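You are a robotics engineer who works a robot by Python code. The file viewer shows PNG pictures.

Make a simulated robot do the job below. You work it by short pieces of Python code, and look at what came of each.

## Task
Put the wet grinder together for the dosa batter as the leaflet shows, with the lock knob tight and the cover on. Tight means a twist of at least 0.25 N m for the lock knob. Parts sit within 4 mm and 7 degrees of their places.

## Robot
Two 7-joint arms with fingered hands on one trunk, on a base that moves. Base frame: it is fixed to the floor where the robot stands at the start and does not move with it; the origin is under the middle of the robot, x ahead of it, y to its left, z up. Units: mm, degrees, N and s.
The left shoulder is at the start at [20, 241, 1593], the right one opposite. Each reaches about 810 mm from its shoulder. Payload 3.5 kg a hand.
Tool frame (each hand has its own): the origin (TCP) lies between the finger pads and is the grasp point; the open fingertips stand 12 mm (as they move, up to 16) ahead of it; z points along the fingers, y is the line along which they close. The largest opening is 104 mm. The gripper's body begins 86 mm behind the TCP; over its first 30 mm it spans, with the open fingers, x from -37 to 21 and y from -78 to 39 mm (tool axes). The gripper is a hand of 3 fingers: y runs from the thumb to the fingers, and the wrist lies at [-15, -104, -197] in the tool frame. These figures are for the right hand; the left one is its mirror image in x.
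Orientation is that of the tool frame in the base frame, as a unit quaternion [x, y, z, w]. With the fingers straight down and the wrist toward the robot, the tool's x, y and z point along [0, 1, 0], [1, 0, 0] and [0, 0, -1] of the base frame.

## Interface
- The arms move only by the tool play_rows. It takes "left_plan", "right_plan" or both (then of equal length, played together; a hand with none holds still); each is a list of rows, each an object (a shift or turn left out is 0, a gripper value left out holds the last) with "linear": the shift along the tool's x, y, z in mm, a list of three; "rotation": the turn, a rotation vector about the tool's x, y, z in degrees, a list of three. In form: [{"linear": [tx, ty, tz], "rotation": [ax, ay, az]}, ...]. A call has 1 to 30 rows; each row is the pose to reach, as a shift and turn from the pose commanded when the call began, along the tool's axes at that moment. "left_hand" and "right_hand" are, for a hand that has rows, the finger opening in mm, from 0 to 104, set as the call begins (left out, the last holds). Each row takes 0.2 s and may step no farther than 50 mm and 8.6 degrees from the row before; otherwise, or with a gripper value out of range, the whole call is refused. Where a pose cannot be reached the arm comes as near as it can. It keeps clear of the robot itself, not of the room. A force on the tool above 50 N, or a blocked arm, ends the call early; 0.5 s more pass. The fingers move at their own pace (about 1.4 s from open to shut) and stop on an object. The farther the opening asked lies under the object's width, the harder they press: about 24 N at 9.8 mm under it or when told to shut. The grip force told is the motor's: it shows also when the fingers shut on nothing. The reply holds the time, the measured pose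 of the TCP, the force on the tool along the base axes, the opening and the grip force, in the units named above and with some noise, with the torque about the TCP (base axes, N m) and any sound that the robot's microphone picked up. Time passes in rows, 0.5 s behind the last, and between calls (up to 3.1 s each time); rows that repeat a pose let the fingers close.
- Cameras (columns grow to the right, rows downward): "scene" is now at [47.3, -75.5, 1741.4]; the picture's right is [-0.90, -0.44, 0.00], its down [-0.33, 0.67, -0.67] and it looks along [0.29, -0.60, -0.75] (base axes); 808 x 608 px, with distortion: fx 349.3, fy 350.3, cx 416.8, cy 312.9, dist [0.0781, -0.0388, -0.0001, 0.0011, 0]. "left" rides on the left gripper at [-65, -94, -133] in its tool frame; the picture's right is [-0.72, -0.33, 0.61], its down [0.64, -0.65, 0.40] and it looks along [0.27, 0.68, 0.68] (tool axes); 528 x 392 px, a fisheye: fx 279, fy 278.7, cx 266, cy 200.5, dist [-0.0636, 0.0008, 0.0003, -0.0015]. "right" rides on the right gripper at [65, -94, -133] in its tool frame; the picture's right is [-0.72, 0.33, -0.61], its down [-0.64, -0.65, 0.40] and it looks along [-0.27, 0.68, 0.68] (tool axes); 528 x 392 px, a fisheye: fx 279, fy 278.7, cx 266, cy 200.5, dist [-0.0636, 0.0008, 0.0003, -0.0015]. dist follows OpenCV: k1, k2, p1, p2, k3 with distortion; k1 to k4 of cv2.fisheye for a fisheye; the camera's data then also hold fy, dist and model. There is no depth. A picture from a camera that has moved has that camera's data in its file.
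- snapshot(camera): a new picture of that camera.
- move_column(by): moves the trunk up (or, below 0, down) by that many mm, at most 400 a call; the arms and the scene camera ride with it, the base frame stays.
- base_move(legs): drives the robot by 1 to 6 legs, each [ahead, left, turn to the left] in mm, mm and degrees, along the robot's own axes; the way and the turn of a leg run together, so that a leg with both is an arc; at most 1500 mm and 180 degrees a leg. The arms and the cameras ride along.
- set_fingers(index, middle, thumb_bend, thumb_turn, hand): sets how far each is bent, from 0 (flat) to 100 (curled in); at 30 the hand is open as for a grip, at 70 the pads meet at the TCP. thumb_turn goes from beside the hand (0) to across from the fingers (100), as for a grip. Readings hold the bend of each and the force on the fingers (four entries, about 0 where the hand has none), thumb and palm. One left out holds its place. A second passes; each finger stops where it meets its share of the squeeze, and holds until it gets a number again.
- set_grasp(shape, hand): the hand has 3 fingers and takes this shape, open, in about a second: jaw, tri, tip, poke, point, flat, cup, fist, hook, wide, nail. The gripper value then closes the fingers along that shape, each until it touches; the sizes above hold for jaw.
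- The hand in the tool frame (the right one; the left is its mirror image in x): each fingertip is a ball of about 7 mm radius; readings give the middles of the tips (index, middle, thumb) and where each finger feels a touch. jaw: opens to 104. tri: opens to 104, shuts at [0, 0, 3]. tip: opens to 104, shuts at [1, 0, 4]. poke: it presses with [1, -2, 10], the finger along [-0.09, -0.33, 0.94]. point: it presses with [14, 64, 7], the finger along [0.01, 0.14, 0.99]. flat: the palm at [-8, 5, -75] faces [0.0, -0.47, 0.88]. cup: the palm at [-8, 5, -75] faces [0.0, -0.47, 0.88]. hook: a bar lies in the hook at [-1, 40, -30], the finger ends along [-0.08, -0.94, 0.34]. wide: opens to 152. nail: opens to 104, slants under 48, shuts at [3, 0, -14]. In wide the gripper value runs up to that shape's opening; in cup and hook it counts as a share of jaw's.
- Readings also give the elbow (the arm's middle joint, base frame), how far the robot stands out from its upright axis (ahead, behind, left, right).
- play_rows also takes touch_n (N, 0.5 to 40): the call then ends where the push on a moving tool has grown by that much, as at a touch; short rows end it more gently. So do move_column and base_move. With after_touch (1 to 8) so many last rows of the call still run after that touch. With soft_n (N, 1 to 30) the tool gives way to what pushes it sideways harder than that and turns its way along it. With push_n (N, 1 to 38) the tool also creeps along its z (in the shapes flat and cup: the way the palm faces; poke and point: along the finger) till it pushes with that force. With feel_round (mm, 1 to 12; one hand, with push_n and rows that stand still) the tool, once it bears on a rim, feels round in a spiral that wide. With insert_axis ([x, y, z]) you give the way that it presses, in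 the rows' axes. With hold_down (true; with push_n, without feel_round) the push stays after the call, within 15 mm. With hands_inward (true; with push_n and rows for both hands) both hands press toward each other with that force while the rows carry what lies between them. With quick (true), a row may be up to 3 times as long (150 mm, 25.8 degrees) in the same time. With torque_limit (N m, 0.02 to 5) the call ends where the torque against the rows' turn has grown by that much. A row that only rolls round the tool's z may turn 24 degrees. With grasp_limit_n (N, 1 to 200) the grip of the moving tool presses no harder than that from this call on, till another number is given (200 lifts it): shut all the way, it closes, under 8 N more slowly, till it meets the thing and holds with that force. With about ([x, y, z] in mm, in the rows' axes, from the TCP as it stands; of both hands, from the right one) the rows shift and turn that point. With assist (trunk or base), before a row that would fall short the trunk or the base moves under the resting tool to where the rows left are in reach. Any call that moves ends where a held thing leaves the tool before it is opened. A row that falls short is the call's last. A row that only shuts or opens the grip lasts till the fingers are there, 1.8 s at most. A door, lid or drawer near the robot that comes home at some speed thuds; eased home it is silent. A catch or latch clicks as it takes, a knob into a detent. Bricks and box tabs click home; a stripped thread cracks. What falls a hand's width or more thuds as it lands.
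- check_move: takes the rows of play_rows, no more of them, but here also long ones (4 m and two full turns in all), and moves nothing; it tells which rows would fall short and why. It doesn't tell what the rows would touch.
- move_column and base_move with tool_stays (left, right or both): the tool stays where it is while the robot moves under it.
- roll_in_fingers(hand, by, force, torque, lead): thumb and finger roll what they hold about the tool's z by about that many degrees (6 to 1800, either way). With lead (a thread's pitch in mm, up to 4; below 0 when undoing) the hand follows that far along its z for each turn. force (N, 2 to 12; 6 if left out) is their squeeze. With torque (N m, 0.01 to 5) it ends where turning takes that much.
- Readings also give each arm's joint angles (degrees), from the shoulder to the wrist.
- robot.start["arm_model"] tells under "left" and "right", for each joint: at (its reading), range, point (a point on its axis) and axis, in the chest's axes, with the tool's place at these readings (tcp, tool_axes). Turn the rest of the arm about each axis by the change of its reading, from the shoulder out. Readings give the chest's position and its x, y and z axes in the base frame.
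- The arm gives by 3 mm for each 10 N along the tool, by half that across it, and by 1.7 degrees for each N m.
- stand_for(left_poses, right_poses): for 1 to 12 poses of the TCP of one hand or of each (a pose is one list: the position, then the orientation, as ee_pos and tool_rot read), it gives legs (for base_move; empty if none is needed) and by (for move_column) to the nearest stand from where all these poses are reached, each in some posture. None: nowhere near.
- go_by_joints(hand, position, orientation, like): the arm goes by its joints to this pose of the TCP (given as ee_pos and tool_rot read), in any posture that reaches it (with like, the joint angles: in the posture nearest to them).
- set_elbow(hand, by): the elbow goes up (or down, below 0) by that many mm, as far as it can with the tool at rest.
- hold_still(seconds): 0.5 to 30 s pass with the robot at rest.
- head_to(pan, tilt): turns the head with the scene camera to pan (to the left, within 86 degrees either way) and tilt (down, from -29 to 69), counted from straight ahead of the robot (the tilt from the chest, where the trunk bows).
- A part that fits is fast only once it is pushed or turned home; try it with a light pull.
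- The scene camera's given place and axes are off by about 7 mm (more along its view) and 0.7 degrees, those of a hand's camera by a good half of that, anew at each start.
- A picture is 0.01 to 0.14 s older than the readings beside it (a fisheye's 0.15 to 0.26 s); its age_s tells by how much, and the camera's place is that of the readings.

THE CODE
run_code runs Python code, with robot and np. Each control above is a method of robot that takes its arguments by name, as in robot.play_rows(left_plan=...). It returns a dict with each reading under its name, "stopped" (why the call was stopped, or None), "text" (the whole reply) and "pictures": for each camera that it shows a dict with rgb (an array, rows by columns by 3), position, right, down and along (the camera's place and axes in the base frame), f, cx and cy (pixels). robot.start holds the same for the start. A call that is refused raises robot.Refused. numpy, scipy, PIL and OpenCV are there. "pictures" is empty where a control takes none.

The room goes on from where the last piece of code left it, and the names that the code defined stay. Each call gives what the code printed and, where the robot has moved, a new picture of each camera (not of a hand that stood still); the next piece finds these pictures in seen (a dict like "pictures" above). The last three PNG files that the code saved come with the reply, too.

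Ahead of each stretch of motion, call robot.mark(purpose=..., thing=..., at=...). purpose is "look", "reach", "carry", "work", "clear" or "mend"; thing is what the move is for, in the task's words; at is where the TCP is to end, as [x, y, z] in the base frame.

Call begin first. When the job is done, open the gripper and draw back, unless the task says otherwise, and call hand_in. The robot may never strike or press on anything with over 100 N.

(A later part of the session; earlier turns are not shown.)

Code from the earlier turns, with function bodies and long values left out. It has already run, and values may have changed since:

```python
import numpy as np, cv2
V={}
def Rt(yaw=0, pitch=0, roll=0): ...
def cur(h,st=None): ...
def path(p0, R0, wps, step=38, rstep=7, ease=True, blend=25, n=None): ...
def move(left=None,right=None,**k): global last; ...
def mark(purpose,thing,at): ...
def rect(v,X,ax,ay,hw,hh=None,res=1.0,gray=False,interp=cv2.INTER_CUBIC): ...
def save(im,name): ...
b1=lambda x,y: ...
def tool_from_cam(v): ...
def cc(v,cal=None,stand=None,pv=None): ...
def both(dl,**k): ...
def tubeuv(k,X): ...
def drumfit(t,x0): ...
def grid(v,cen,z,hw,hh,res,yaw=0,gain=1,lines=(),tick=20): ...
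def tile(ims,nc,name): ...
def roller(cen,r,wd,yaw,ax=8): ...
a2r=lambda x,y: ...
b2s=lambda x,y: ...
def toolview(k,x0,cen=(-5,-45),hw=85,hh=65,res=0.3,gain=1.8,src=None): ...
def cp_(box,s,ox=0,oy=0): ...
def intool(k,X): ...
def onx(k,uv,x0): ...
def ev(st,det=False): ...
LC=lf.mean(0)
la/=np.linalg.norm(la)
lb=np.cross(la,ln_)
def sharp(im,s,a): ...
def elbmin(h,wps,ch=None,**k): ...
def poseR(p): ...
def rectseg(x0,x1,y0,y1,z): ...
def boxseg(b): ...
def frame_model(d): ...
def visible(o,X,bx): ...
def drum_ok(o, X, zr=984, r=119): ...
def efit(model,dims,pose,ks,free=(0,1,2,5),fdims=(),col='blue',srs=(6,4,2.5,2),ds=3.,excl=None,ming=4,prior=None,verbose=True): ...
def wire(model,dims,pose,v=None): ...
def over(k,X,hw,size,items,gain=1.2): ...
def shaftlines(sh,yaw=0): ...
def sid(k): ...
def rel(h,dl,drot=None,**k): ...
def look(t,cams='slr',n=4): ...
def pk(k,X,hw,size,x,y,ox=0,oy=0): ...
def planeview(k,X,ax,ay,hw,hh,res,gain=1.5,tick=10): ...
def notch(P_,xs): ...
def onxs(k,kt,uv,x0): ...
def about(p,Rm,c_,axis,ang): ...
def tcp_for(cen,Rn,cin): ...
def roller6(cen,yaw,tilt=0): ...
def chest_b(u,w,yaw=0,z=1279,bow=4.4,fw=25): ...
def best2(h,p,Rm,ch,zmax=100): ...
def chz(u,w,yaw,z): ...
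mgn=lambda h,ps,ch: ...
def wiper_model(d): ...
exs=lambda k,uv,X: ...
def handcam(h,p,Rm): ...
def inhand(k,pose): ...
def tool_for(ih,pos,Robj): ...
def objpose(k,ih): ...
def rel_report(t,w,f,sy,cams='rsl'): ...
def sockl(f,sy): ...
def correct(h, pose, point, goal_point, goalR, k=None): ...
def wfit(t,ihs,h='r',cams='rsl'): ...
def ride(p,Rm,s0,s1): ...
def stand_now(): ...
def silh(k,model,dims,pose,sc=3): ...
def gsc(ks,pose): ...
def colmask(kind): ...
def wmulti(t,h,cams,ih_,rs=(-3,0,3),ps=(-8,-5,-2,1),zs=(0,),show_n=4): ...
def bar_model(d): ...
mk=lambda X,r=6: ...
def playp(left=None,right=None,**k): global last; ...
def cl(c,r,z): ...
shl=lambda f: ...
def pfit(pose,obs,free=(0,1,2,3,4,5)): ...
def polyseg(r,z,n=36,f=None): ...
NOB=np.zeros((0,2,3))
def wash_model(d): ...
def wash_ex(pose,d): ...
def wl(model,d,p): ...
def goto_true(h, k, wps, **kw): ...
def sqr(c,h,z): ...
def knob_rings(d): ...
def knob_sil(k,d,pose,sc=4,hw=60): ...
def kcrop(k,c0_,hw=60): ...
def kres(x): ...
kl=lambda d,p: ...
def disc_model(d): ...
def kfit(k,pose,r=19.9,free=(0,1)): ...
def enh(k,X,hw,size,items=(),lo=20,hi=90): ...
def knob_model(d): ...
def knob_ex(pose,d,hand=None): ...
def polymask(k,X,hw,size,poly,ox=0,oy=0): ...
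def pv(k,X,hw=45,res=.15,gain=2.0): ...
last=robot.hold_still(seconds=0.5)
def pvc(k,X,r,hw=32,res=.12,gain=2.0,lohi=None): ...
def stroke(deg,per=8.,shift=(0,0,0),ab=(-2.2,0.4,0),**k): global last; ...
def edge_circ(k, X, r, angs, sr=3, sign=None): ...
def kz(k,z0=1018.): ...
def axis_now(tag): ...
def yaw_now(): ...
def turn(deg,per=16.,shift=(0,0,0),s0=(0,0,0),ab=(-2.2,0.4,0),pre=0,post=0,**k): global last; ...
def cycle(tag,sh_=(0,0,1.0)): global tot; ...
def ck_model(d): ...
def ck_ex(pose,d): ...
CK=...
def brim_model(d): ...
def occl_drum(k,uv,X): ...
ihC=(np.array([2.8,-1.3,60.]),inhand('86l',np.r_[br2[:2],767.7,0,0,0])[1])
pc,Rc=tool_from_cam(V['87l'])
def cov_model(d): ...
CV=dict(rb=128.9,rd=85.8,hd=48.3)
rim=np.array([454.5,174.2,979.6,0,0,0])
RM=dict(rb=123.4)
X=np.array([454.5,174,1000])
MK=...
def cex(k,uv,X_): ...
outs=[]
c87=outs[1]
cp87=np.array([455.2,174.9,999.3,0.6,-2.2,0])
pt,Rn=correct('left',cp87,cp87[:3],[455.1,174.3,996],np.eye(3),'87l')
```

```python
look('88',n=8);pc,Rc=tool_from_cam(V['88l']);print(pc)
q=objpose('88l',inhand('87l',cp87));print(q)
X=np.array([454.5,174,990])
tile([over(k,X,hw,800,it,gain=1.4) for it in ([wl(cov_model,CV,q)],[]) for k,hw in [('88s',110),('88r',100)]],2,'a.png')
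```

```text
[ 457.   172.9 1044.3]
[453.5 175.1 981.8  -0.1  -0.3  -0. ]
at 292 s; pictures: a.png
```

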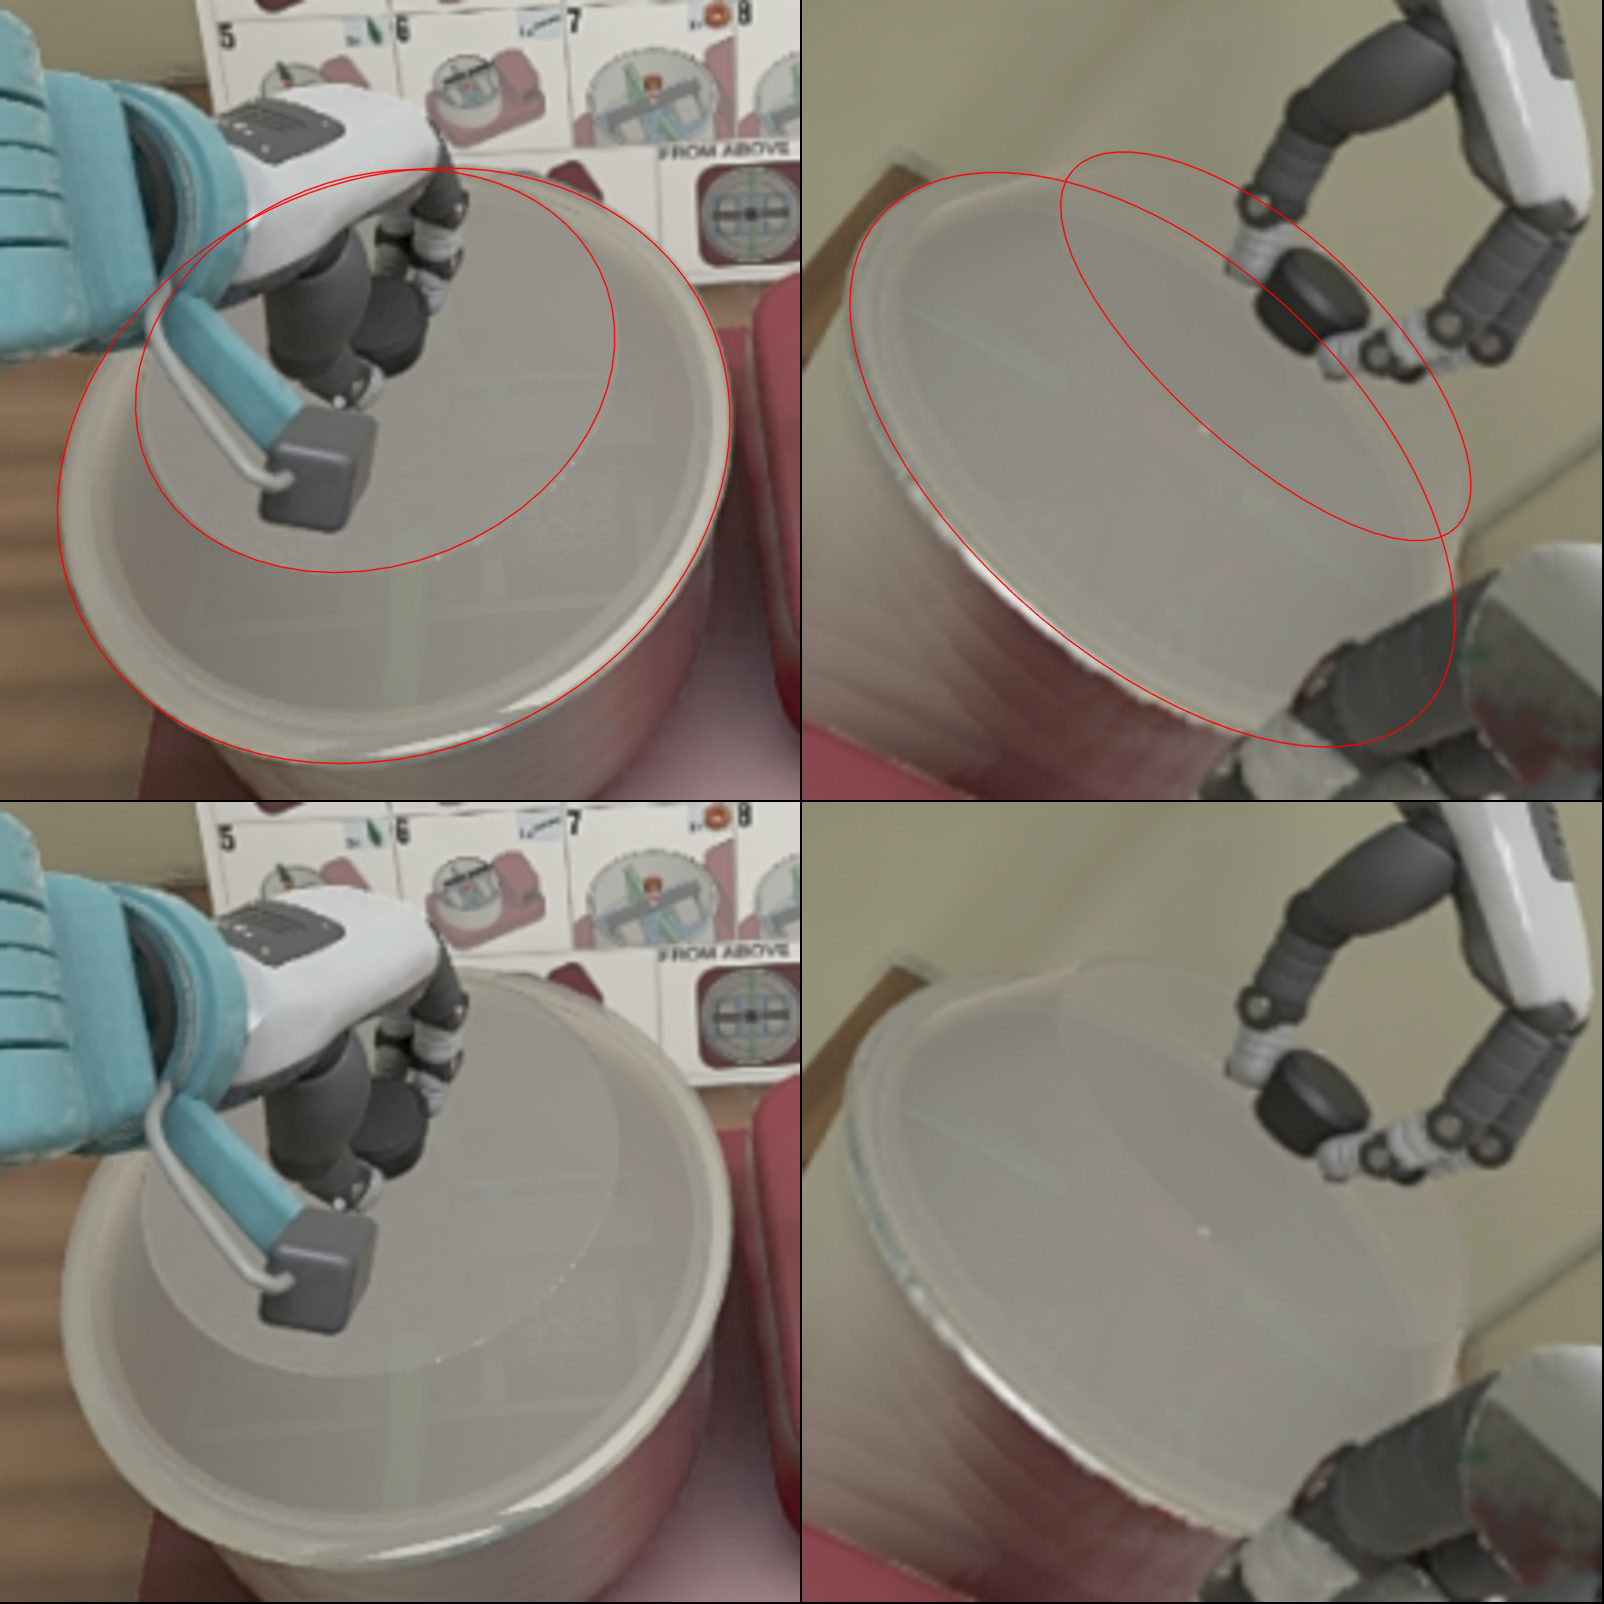

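```python
mark('work','cover',[457,172.9,1042])
rel('left',[[0,0,-7]],n=5,touch_n=11)
print(last['stopped'],[l for l in last['text'].split('\n') if 'sound' in l or 'hear' in l]);look('89','l',n=2);print(tool_from_cam(V['89l'])[0])
```

```text
STOPPED: stopped in row 5 (left hand): the force on the tool changed by as much as was asked; the commanded pose now lies on the row's line, as far along as the tool got
left p [ 457.5  173.2 1044.6] ypr [-24.9   1.9   1.3] F [0.4 0.6 0.4] Tq [-0.06, -0.03, 0.03] w 27.4 g 12.8 ff [6.0, 5.4, 0.0, 0.0, 12.9, 0.0] elb [ 131.   56. 1162.] q [65.0, 37.0, -70.0, 135.0, 38.0, -90.0, 61.0]
  | left_touch: [[-4.4, 16.6, 2.9], [8.9, 17.2, 2.4], [0.4, -16.4, 3.0]]
  | left joints allow a turn about the tool's z of: [230.0, -100.0]
  | stops so far: 2
  | stopped in row 5 (left hand): the force on the tool changed by as much as was asked; the commanded pose now lies on the row's line, as far along as the tool got
stopped in row 5 (left hand): the force on the tool changed by as much as was asked; the commanded pose now lies on the row's line, as far along as the tool got []
[ 456.9  172.7 1043.4]
at 294 s; pictures: scene
```

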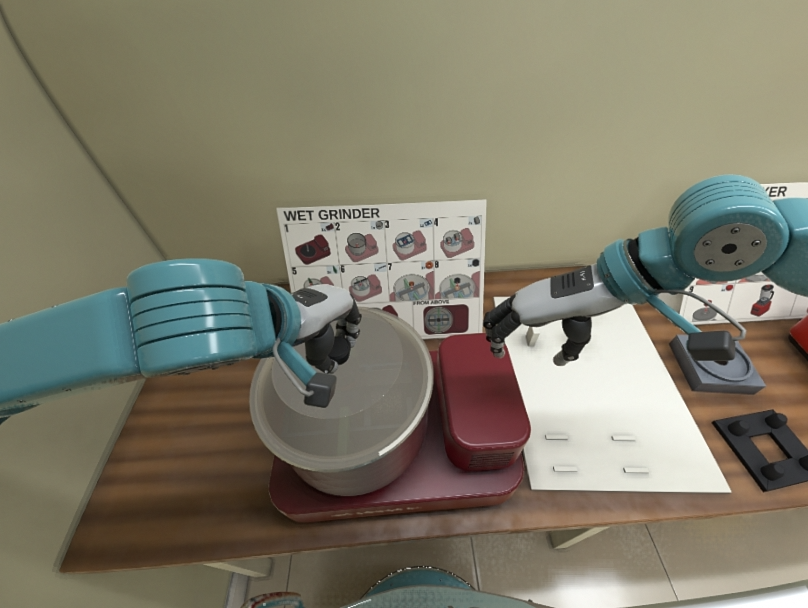

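```python
pl,Rl=cur('left');p,Rm=cur('right')
Lw=[(pl+[0,0,50],Rl),([410,250,1175],Rt(-30))]
Lp=[(pl,Rl)]*2+path(pl,Rl,Lw,step=32);Rp=path(p,Rm,[([770,200,1100],Rt(70))],n=len(Lp))
playp(Lp,Rp,dry=True);print(elbmin('left',Lw))
mark('clear','cover',Lw[-1][0])
playp(Lp+Lp[-1:],Rp,left_hand=62)
```

```text
9 every row is in reach
left fingertips at the last pose, as now bent (base frame): [[540.0, -815.0, 1170.0], [557.0, -813.0, 1171.0], [538.0, -774.0, 1171.0]]
right fingertips at the last pose, as now bent (base frame): [[277.0, -982.0, 1095.0], [283.0, -997.0, 1095.0], [210.0, -1016.0, 1096.0]]
[121, 116, 104, 96, 93, 93]
left p [ 410.9  248.3 1175. ] ypr [-30.   -0.1   0.6] F [-0.6  0.4  0.9] Tq [-0.01, 0.01, -0.02] w 61.5 g 0.0 ff [0.0, 0.0, 0.1, 0.0, 0.0, 0.0] elb [ 118.   75. 1237.] q [80.0, 39.0, -54.0, 117.0, 67.0, -91.0, 38.0]
right p [ 769.8  200.  1099.8] ypr [69.8  0.2 -0. ] F [-0.3 -0.   0. ] Tq [0.02, 0.02, -0.01] w 58.5 g 0.1 ff [0.0, 0.1, 0.0, 0.0, 0.0, 0.0] elb [1045.  -37. 1258.] q [80.0, 69.0, -70.0, 114.0, 105.0, -65.0, -29.0]
  | left joints allow a turn about the tool's z of: [180.0, -160.0]
  | right joints allow a turn about the tool's z of: [170.0, -160.0]
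  | stops so far: 2
at 296 s; pictures: scene, right, left
```

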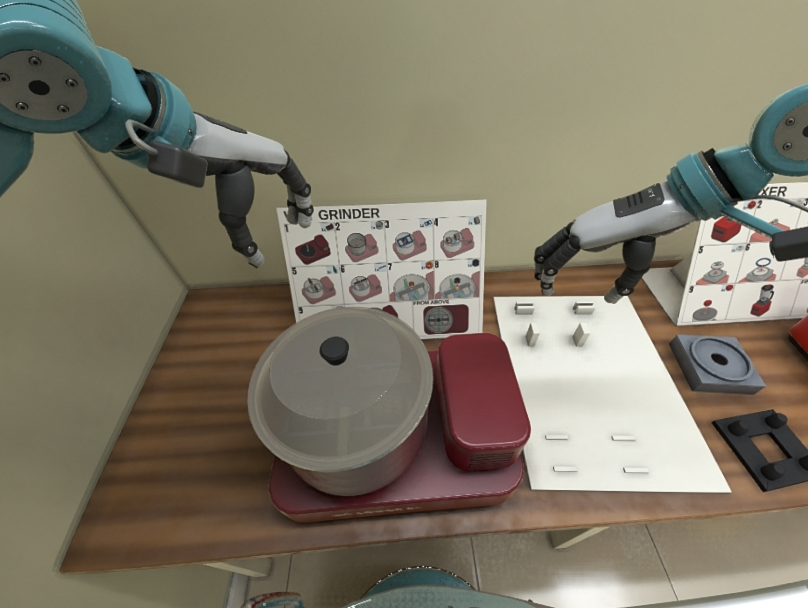

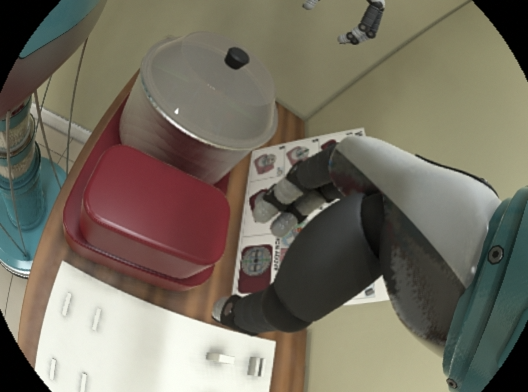

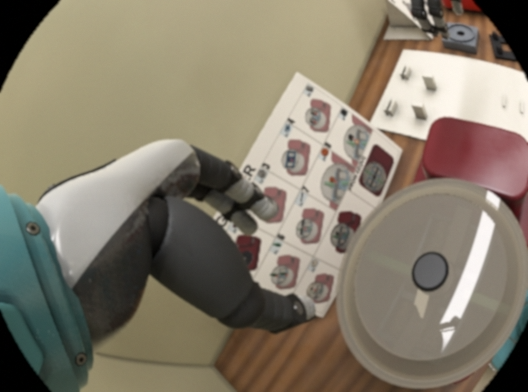

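```python
look('90',n=8)
q=np.array([455,174.3,981.5,0,0,0.])
q,_=efit(cov_model,CV,q,['90s','90r','90l'],col='any',free=(0,1,2,3,4),srs=(3,2,1.5),ds=4,ming=1.2)
c_=np.array([455,174.3,1049.5,0,0,0.]);c_,_=efit(ck_model,CK,c_,['90s','90r','90l'],col='dark',free=(0,1,2),srs=(4,3,2,1.5),ds=1.5,excl=ck_ex(c_,CK))
X=np.array([454.5,174,985])
tile([over(k,X,hw,600,[wl(cov_model,CV,q)],gain=1.3) for k,hw in [('90s',110),('90r',95),('90l',125)]],3,'a.png')
im=rect(cc('53r'),LC,la,lb,215,152,0.35) if False else rect(cc('52r'),LC,la,lb,215,152,0.35)
save(np.clip(im,0,255).astype(np.uint8),'b.png')
```

```text
pose [453.84, 175.53, 982.36, 1.08, 0.31, 0.0] {'90s': (296, 0.43), '90r': (250, 0.54), '90l': (242, 0.53)} {}
pose [453.6, 173.98, 1052.72, 0.0, 0.0, 0.0] {'90s': (55, 0.16), '90r': (43, 0.57), '90l': (52, 0.67)} {}
at 296 s; pictures: a.png, b.png
```

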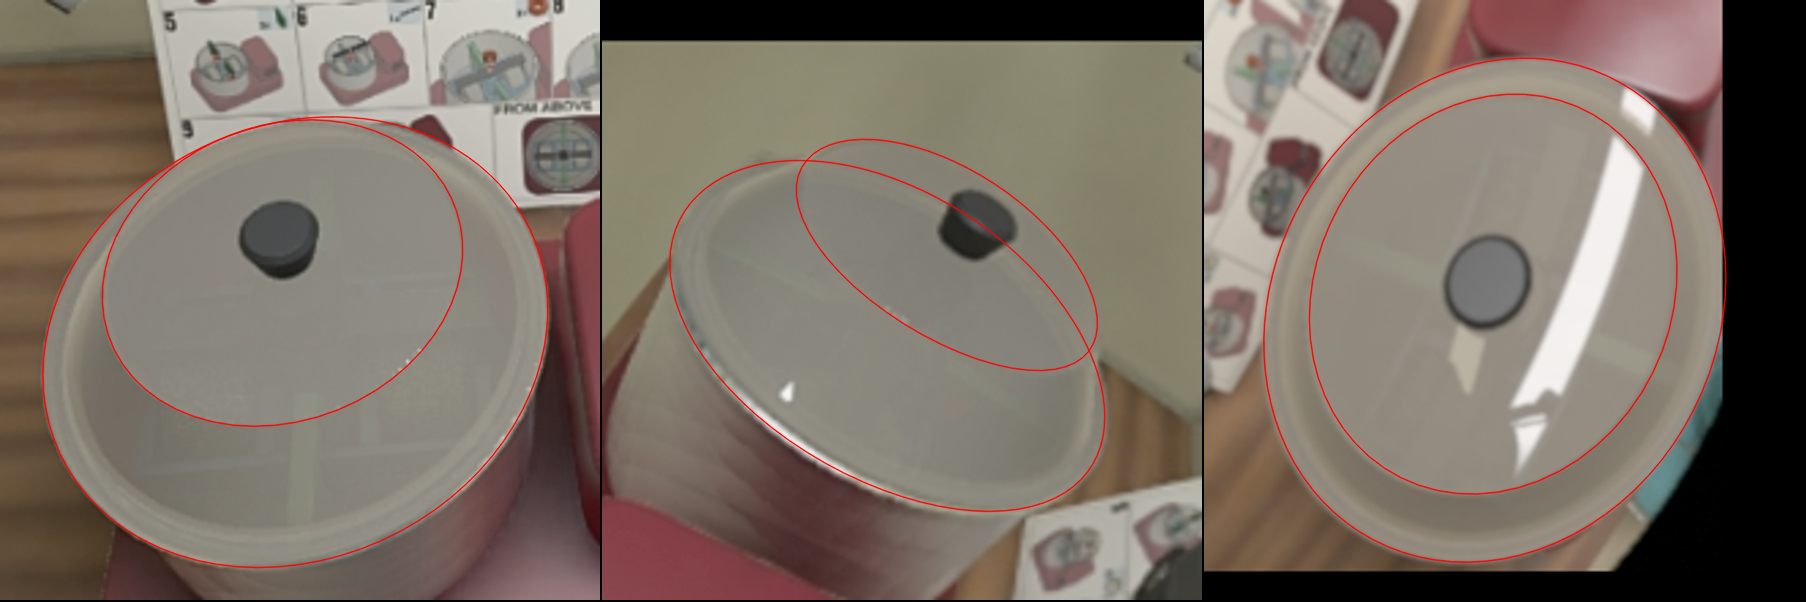

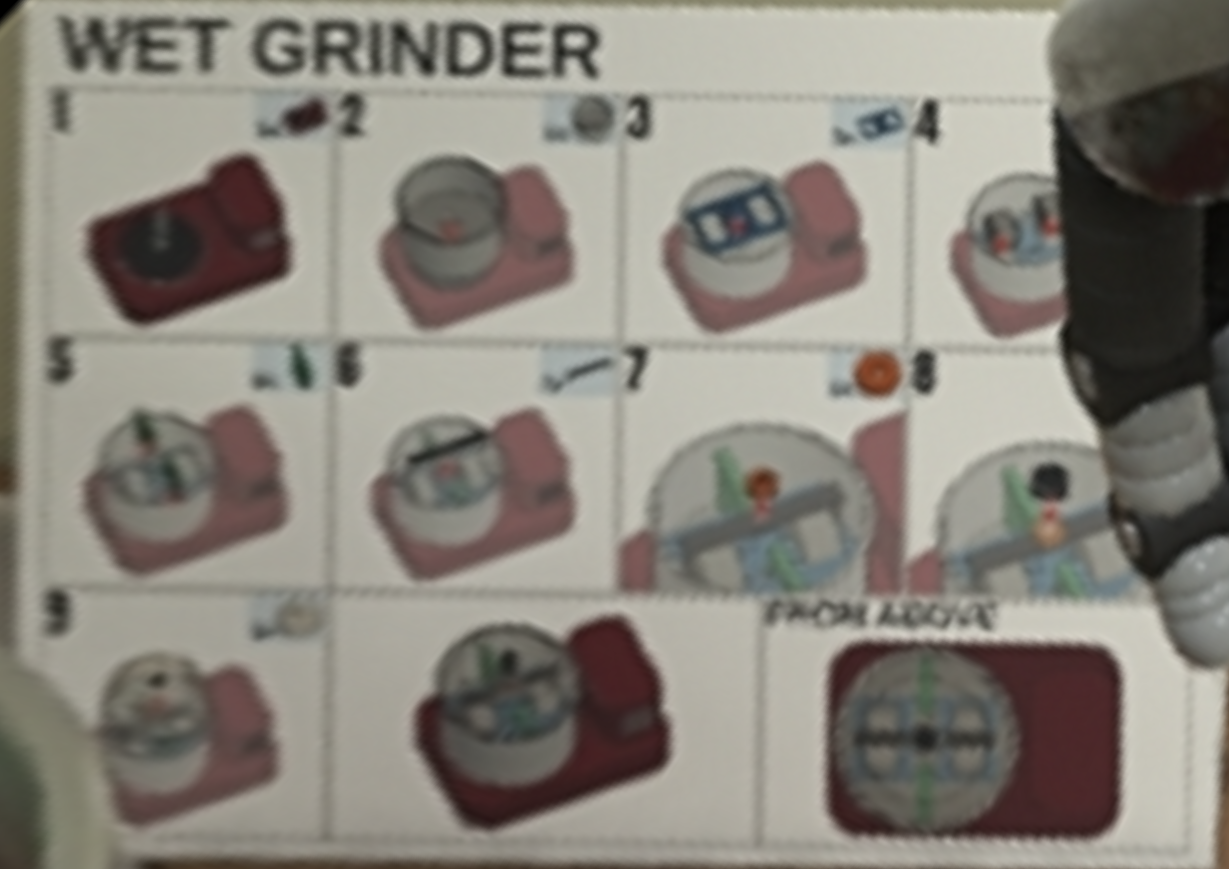

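Request:
hand_in()

```text
Handed in.
```

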